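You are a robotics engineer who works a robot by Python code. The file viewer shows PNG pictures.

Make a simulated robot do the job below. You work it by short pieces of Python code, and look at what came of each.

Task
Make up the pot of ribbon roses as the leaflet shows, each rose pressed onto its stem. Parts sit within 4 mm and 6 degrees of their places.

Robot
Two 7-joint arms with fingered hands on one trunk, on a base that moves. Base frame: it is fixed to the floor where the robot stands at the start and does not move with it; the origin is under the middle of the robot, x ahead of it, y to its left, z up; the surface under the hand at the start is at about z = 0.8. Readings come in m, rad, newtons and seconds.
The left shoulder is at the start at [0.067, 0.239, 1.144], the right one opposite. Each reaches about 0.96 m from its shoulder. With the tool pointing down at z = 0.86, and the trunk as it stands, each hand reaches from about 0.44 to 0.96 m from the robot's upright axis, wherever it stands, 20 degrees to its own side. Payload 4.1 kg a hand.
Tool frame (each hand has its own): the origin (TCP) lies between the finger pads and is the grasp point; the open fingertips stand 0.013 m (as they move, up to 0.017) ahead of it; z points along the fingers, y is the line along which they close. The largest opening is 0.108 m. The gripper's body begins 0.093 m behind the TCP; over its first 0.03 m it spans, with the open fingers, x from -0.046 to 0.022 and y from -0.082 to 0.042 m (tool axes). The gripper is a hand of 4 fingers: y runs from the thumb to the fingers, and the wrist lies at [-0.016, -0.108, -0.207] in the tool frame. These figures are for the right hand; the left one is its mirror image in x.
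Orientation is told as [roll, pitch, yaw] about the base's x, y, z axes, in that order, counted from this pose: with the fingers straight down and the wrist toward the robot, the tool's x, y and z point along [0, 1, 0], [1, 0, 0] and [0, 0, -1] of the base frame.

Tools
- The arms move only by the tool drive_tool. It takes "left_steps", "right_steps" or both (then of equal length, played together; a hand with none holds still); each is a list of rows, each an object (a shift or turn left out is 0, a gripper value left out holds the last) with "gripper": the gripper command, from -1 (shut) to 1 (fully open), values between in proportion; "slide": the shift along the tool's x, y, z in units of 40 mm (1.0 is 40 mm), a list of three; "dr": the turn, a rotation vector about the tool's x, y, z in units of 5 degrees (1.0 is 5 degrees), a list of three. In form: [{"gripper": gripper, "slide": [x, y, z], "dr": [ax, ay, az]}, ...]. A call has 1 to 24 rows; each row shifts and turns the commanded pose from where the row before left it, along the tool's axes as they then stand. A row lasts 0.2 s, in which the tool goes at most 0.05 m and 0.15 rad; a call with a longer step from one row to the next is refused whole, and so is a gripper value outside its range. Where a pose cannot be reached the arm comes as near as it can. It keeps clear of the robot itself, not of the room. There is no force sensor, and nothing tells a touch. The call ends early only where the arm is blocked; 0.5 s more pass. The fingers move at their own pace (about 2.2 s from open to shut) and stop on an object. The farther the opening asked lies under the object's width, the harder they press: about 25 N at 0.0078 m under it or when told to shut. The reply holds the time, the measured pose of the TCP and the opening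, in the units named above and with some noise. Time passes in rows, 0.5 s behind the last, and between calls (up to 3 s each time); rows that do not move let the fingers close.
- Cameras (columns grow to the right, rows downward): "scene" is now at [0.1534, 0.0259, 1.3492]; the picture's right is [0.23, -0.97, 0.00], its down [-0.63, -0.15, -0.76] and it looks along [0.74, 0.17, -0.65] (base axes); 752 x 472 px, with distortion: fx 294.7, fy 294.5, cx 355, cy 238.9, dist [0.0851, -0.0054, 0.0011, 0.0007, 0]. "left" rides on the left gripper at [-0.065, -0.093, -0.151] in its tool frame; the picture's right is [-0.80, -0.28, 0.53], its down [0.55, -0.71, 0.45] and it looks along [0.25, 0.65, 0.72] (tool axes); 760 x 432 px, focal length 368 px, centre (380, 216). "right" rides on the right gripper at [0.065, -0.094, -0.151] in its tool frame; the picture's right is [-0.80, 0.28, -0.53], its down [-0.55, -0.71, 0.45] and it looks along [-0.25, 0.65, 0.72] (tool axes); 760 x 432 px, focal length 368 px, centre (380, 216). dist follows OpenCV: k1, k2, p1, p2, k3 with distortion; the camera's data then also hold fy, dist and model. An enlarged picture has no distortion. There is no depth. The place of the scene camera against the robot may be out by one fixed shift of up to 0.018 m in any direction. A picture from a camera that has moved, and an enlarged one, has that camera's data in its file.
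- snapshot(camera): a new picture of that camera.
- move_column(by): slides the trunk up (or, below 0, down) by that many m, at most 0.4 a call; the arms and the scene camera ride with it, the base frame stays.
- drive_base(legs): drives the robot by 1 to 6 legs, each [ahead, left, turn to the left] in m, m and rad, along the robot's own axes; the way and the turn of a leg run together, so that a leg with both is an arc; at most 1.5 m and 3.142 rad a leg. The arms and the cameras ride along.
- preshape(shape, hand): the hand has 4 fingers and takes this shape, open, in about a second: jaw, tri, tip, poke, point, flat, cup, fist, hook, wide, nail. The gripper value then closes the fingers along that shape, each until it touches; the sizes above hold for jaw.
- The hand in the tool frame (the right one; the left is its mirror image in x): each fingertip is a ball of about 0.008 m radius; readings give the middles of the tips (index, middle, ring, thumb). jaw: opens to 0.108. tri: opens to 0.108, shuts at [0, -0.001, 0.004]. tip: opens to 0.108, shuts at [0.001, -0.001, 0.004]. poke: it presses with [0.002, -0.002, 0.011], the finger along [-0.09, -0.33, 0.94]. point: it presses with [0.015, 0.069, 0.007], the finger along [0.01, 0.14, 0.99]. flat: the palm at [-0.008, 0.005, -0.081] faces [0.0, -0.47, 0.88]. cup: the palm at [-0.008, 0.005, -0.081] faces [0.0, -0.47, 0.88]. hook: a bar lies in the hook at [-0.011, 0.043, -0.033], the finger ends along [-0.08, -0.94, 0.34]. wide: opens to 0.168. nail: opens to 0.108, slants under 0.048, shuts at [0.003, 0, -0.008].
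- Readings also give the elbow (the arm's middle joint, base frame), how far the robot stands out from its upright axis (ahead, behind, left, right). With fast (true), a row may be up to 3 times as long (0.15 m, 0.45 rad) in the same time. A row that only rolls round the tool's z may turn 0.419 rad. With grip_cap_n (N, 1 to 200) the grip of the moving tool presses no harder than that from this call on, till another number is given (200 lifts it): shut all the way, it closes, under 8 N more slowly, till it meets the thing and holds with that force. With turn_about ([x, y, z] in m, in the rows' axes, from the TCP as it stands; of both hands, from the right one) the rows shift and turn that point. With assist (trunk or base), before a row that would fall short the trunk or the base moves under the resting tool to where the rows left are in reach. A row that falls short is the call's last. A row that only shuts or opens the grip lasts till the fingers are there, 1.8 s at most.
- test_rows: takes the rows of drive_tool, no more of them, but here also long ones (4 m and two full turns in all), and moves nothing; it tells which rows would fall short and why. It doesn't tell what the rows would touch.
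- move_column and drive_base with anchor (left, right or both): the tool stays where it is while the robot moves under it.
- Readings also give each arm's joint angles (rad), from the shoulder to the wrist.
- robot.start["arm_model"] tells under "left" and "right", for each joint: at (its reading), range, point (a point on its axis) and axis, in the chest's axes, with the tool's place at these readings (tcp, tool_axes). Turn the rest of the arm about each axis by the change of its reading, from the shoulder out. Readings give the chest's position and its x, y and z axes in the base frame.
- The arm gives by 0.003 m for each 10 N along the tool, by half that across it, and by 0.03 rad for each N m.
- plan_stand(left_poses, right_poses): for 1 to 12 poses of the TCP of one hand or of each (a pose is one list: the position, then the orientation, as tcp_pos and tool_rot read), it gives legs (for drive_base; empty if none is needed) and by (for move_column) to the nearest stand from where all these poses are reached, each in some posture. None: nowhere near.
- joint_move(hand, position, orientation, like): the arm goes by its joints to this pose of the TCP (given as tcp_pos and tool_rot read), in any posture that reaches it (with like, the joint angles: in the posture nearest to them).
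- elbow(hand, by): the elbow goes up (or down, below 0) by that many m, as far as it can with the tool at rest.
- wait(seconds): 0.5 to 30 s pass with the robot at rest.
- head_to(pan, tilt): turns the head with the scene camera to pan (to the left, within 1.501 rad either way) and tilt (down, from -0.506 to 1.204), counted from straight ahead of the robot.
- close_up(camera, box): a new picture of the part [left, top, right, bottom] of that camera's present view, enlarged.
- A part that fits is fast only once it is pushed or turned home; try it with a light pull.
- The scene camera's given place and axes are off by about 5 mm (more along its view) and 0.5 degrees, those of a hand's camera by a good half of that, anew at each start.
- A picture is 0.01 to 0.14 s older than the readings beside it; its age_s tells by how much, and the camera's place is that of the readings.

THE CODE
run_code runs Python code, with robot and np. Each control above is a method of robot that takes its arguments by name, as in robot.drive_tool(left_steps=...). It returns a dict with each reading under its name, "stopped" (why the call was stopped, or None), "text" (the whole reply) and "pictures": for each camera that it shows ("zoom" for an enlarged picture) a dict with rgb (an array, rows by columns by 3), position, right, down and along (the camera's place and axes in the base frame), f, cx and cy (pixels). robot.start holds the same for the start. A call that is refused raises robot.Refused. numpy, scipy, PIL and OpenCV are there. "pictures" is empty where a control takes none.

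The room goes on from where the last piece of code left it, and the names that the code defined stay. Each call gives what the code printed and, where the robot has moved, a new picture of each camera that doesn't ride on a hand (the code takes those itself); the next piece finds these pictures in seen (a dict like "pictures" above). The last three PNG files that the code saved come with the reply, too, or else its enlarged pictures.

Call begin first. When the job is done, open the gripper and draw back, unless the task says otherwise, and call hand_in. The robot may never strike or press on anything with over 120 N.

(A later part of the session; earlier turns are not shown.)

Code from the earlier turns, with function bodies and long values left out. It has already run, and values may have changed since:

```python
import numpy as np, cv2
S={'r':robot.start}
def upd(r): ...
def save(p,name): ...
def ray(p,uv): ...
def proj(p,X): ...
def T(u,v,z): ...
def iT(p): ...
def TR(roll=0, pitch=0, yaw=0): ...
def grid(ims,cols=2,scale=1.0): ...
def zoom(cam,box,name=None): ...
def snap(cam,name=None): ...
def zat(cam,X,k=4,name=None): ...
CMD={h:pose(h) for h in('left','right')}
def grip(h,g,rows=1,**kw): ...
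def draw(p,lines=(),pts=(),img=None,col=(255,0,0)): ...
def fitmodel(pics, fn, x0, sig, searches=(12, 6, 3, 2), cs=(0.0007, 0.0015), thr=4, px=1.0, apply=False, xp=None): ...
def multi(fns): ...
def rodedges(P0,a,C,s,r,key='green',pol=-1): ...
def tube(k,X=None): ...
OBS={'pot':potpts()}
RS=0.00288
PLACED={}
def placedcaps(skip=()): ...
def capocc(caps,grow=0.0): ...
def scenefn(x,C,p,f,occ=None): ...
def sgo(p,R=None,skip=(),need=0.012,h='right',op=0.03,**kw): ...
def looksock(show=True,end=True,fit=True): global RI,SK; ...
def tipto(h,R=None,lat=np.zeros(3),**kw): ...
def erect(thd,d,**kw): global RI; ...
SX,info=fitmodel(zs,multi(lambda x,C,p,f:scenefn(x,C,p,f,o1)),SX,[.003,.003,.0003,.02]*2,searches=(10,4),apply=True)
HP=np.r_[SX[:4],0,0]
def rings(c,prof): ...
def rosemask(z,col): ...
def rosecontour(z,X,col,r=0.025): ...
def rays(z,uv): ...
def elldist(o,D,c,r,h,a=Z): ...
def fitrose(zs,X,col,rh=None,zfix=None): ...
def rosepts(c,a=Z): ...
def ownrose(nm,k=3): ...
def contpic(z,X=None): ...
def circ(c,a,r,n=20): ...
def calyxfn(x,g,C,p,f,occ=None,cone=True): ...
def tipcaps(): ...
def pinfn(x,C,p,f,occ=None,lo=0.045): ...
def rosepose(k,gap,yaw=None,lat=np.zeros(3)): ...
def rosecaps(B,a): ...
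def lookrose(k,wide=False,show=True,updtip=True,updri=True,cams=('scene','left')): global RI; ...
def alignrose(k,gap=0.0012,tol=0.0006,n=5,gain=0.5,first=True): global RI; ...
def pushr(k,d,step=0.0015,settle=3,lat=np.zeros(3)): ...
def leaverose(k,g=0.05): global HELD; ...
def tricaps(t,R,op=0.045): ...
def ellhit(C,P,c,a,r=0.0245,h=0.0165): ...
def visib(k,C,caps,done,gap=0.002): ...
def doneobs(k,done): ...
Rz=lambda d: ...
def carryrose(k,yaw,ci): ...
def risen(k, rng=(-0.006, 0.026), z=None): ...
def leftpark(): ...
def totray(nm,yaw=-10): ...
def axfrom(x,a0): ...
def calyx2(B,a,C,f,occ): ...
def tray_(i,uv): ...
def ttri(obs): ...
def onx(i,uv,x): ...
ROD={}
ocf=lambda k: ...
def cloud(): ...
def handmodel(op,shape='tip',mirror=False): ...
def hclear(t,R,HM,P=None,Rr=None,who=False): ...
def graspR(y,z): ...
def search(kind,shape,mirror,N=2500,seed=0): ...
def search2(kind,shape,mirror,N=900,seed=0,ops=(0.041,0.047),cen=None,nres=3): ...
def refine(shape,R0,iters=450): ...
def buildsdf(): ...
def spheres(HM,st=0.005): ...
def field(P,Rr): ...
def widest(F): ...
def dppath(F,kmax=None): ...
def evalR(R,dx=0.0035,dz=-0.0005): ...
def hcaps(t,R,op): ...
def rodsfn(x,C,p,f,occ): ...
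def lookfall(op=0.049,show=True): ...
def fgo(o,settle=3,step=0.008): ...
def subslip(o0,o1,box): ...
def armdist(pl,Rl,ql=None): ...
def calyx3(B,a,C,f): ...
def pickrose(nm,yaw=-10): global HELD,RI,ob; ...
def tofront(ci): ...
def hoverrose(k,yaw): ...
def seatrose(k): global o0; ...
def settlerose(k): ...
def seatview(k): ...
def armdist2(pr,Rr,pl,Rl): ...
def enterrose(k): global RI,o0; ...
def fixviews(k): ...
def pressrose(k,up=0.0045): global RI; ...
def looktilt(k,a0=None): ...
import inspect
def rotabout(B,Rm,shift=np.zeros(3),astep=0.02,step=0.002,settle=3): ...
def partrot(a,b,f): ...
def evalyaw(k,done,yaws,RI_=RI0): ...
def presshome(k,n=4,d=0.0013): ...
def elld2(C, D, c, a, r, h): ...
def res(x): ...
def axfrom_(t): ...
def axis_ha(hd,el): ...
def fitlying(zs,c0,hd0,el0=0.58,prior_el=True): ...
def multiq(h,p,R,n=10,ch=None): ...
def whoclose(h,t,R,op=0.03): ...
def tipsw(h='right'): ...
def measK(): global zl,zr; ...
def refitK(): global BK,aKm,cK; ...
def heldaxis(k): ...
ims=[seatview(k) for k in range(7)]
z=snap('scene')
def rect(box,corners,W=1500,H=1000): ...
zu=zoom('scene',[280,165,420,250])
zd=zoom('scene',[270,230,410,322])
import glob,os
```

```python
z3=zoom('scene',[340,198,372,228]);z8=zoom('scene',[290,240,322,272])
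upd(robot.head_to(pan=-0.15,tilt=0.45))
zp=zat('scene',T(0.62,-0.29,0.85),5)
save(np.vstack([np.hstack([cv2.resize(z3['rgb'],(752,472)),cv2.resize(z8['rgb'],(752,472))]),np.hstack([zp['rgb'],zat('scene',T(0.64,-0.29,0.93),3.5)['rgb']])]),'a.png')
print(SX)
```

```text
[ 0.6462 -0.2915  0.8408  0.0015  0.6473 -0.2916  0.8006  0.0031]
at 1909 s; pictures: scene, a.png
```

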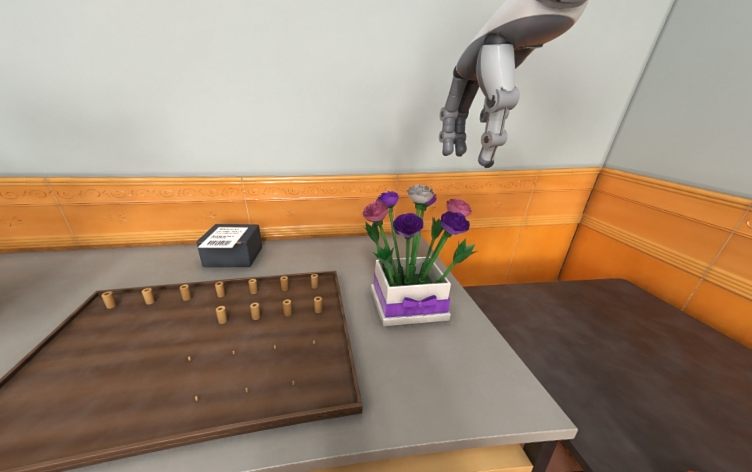

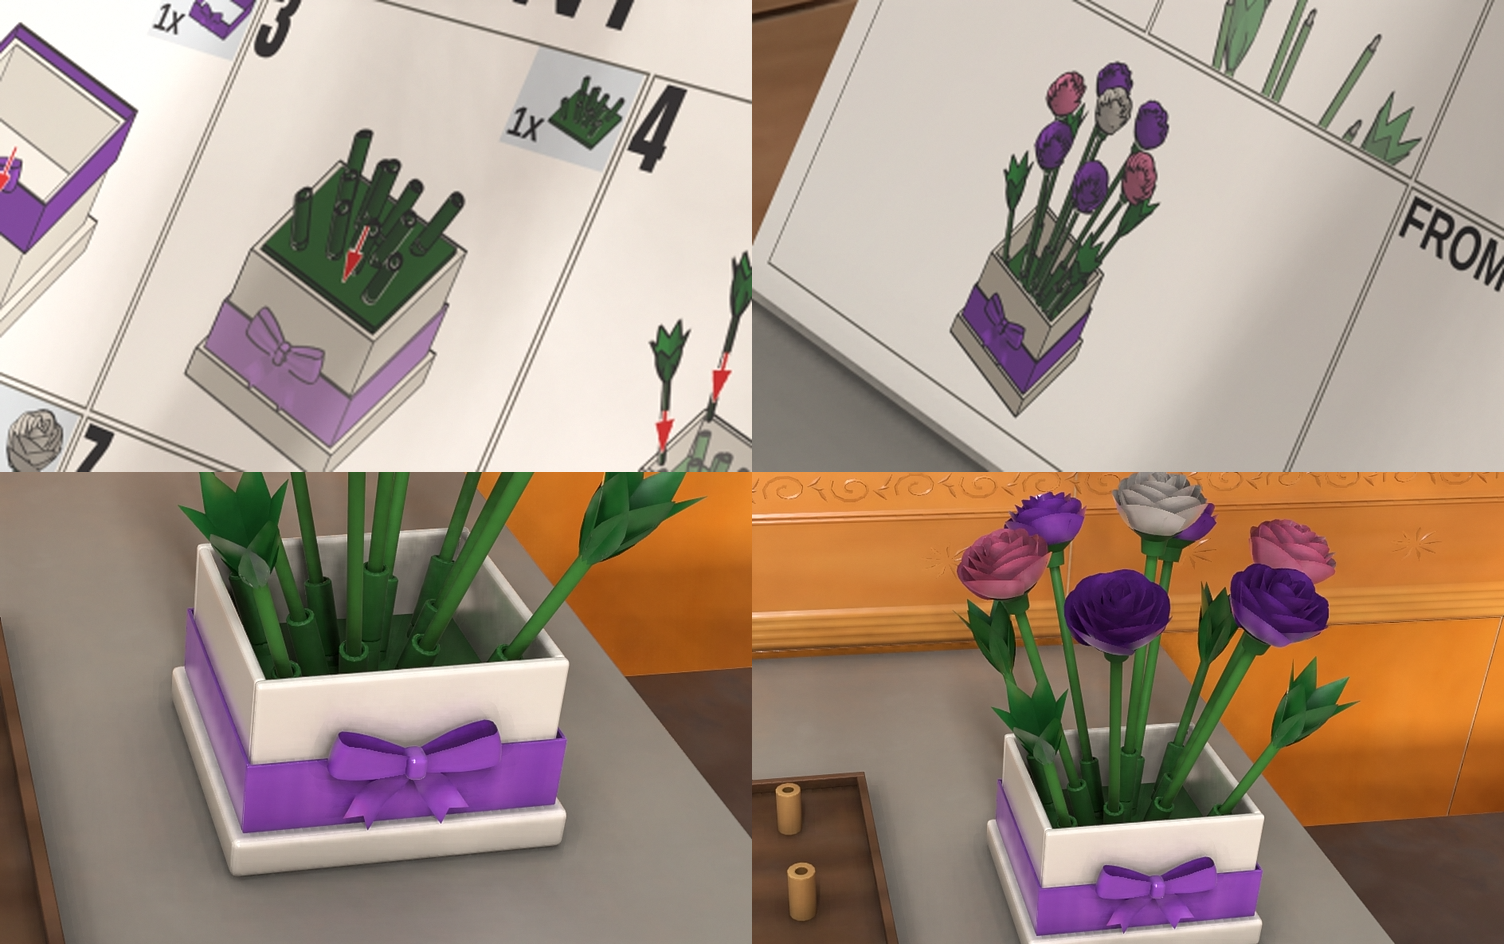

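```python
zs=[zat('scene',T(0.645,-0.29,0.87),5),zat('right',T(0.645,-0.29,0.87),2.5)]
oc=capocc(placedcaps([]),0.001)
for z in zs: z['cs']=(0.001,0.002)
try:
    x,info=fitmodel(zs,multi(lambda x,C,p,f:scenefn(x,C,p,f,oc)),SX,[.002,.002,.002,.02]*2,searches=(10,6,3))
    print(x.round(4),[(i[1],i[2]) for i in info]);print('holder vs pot',((x[:3]-x[4:7])*1000).round(1),np.degrees(x[3]-x[7]).round(2))
except Exception as e: print('fit',repr(e))
P=np.array([tube(k)[0] for k in range(11)]+[c[i] for k in('L7','L8','L9','L10') for c in PLACED[k] for i in(0,1)])
zs2=[zat('scene',T(0.645,-0.29,0.91),3.5),zat('right',T(0.645,-0.29,0.91),1.8)]
save(np.hstack([draw(zs2[0],[],P)[:432],draw(zs2[1],[],P)]),'a.png')
print({k:[(iT(a).round(3).tolist(),iT(b).round(3).tolist(),r) for a,b,r in PLACED[k]] for k in('L7','L8','L9','L10')})
```

```text
[ 0.645  -0.2908  0.8414 -0.0001  0.6468 -0.292   0.8013  0.0044] [(117, 112), (112, 109)]
holder vs pot [-1.8  1.2 40.1] -0.26
{'L7': [([0.682, -0.248, 0.878], [0.695, -0.233, 0.93], 0.0035), ([0.698, -0.229, 0.944], [0.702, -0.224, 0.96], 0.015)], 'L8': [([0.683, -0.338, 0.878], [0.696, -0.354, 0.931], 0.0035), ([0.699, -0.358, 0.944], [0.703, -0.363, 0.961], 0.015)], 'L9': [([0.611, -0.338, 0.879], [0.599, -0.353, 0.931], 0.0035), ([0.596, -0.357, 0.944], [0.592, -0.362, 0.961], 0.015)], 'L10': [([0.611, -0.248, 0.878], [0.598, -0.232, 0.931], 0.0035), ([0.595, -0.228, 0.944], [0.591, -0.223, 0.961], 0.015)]}
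at 1909 s; pictures: a.png
```

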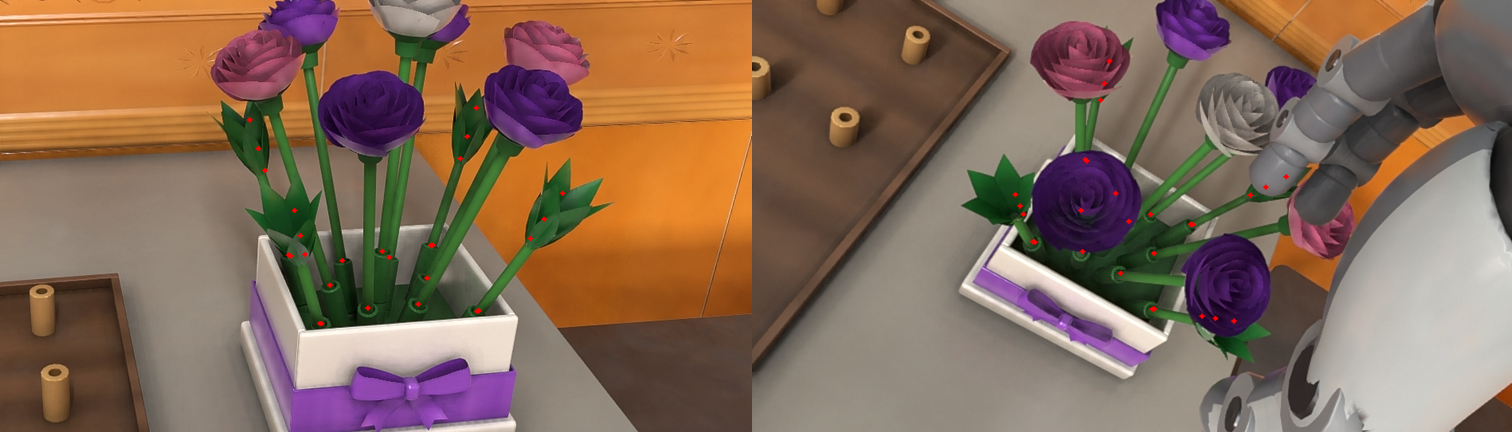

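```python
print(ROD,RS)
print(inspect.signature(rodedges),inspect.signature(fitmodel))
HPn=np.r_[x[:4],0,0] if len(HP)==6 else x[:4]
print(HP,HPn)
ims=[]
for k in(7,8,9,10):
    M_,at=tube(k,HPn);c=M_+at*0.04;zs=[zat('scene',c,6),zat('right',c,5)]
    P=M_+np.outer([0,0.02,0.04,0.056,0.07,0.09],at)
    for z in zs:
        im=draw(z,[],P);u=proj(z,c);h=210;H,W=im.shape[:2]
        ims.append(cv2.resize(cv2.getRectSubPix(im,(2*h,2*h),(float(u[0]),float(u[1]))),(380,380)))
save(grid(ims[0::2]+ims[1::2],4,1),'a.png')
```

```text
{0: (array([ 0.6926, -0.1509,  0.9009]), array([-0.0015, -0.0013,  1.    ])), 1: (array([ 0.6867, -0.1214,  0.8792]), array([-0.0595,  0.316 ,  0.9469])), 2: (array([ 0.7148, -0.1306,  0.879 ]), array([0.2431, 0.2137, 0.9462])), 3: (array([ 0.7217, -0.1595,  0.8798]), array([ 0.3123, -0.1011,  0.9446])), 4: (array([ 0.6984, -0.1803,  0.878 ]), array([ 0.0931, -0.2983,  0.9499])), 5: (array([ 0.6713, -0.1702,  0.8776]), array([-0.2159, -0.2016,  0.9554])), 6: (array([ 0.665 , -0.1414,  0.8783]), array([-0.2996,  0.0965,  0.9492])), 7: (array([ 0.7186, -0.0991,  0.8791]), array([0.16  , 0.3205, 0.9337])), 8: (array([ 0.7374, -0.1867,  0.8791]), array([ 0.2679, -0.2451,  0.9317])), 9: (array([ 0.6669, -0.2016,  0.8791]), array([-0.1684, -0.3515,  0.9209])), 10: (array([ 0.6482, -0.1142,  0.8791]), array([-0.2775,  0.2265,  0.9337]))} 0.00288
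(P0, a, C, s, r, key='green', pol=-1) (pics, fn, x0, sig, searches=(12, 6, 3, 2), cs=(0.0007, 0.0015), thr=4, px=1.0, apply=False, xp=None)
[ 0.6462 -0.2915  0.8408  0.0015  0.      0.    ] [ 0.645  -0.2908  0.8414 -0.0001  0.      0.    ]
at 1909 s; pictures: a.png
```

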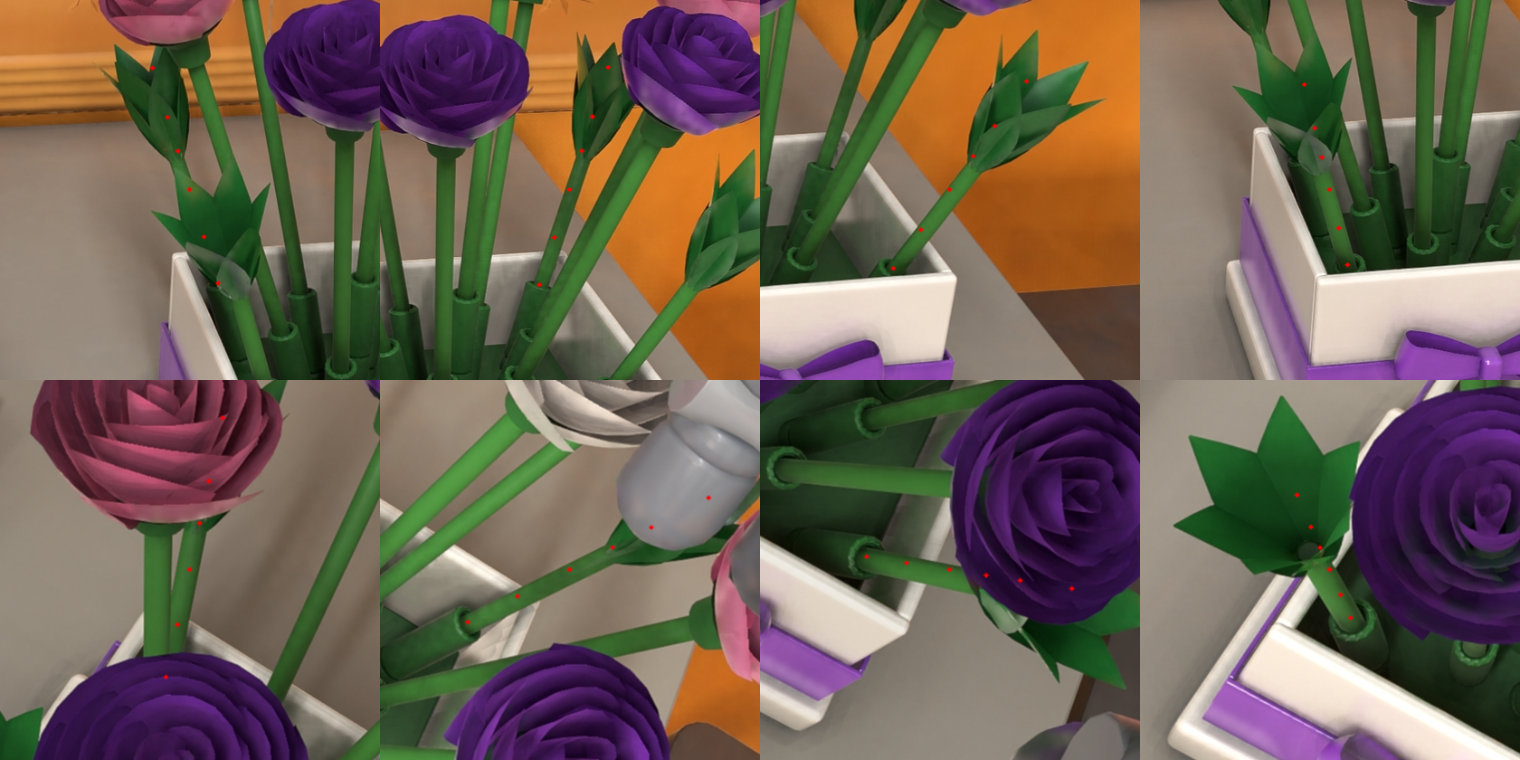

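```python
Zs=[zat('scene',T(0.645,-0.29,0.87),5),zat('right',T(0.645,-0.29,0.87),2.5)]
sgo(T(0.60,-0.34,1.13),TR(0,0,-45),op=0.06,settle=3,need=0.03,quiet=True);Zs.append(zat('right',T(0.645,-0.29,0.87),2.5));f1=snap('right')
sgo(T(0.60,-0.27,1.13),TR(0,0,15),op=0.06,settle=3,need=0.03,quiet=True);Zs.append(zat('right',T(0.645,-0.29,0.87),2.5))
for z in Zs: z['cs']=(0.001,0.002)
x2,info=fitmodel(Zs,multi(lambda x,C,p,f:scenefn(x,C,p,f,oc)),x,[.002,.002,.002,.02]*2,searches=(10,6,3))
print(x2.round(4),[(i[1],i[2]) for i in info]);print('holder vs pot',((x2[:3]-x2[4:7])*1000).round(1),np.degrees(x2[3]-x2[7]).round(2))
save(grid([Zs[2]['rgb'],Zs[3]['rgb'],f1['rgb'],snap('right')['rgb']],2,1),'a.png')
```

```text
[ 0.6453 -0.2908  0.8414 -0.0016  0.647  -0.292   0.8014  0.0032] [(106, 103), (106, 104), (54, 54), (91, 86)]
holder vs pot [-1.8  1.2 40. ] -0.27
at 1915 s; pictures: scene, a.png
```

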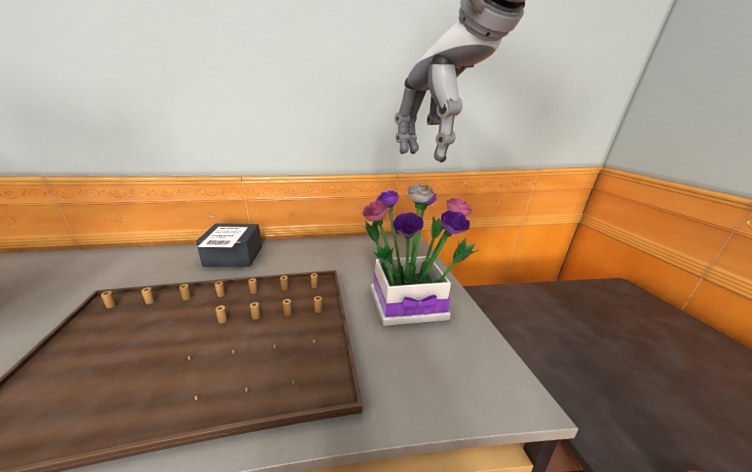

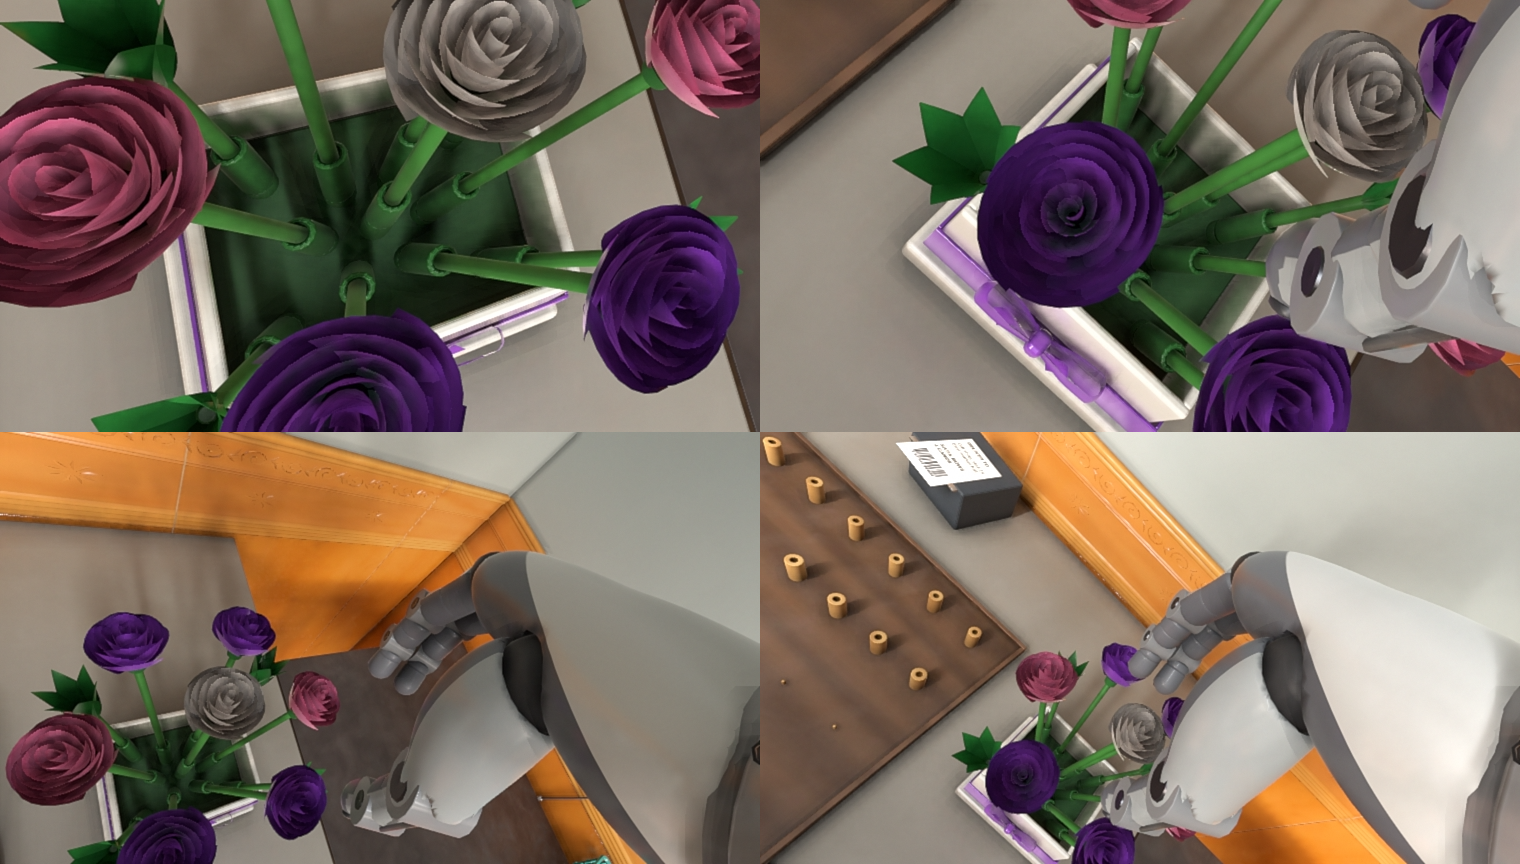

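```python
b0=zat('scene',T(0.645,-0.29,0.93),3)
sgo(T(0.56,-0.30,1.17),TR(0,0,0),op=0.06,settle=0,need=0.03,quiet=True)
sgo(T(0.46,-0.40,1.18),TR(0,0,-15),op=0.06,settle=1,need=0.03,quiet=True)
grip('right',1.0,rows=3);grip('left',1.0,rows=3)
upd(robot.wait(seconds=8))
print(S['r']['right_opening'],S['r']['left_opening'],whoclose('right',*CMD['right'],op=0.11),whoclose('left',*CMD['left'],op=0.11))
b1=zat('scene',T(0.645,-0.29,0.93),3)
save(np.hstack([b0['rgb'],b1['rgb']]),'a.png')
```

```text
0.1044 0.1056 ([(168, 'R5'), (183, 'R4'), (189, 'R0')], 194) ([(136, 'leaflet'), (334, 'sock'), (367, 'box')], 157)
at 1930 s; pictures: scene, a.png
```

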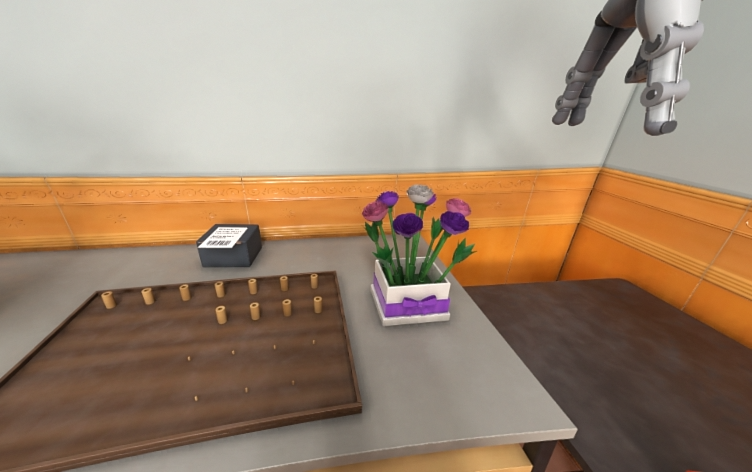

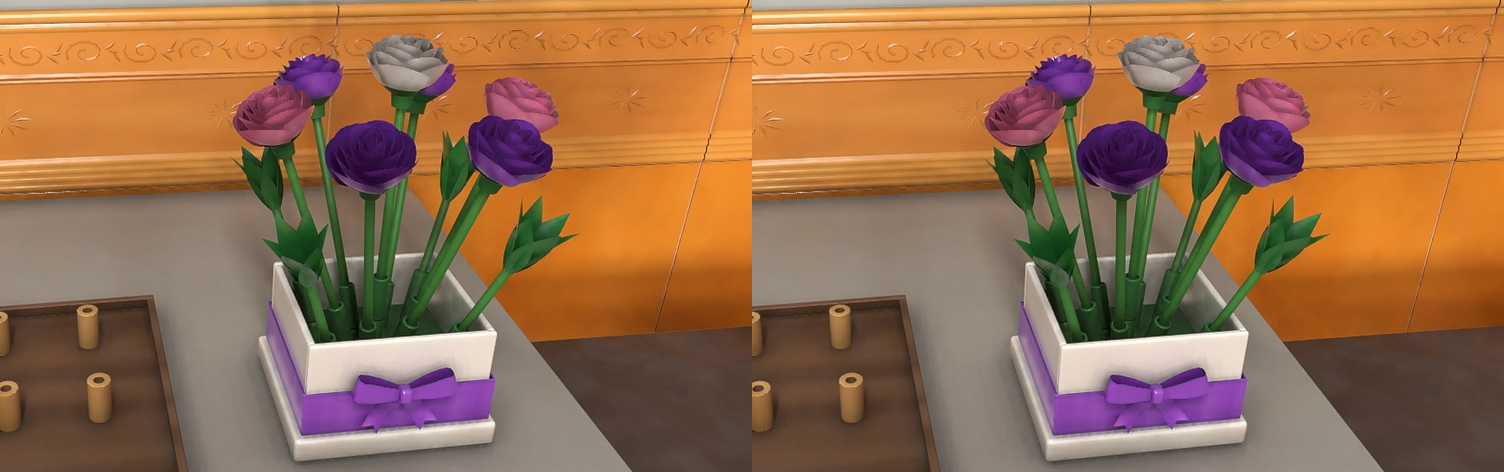

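Request:
hand_in()

```text
Handed in.
```

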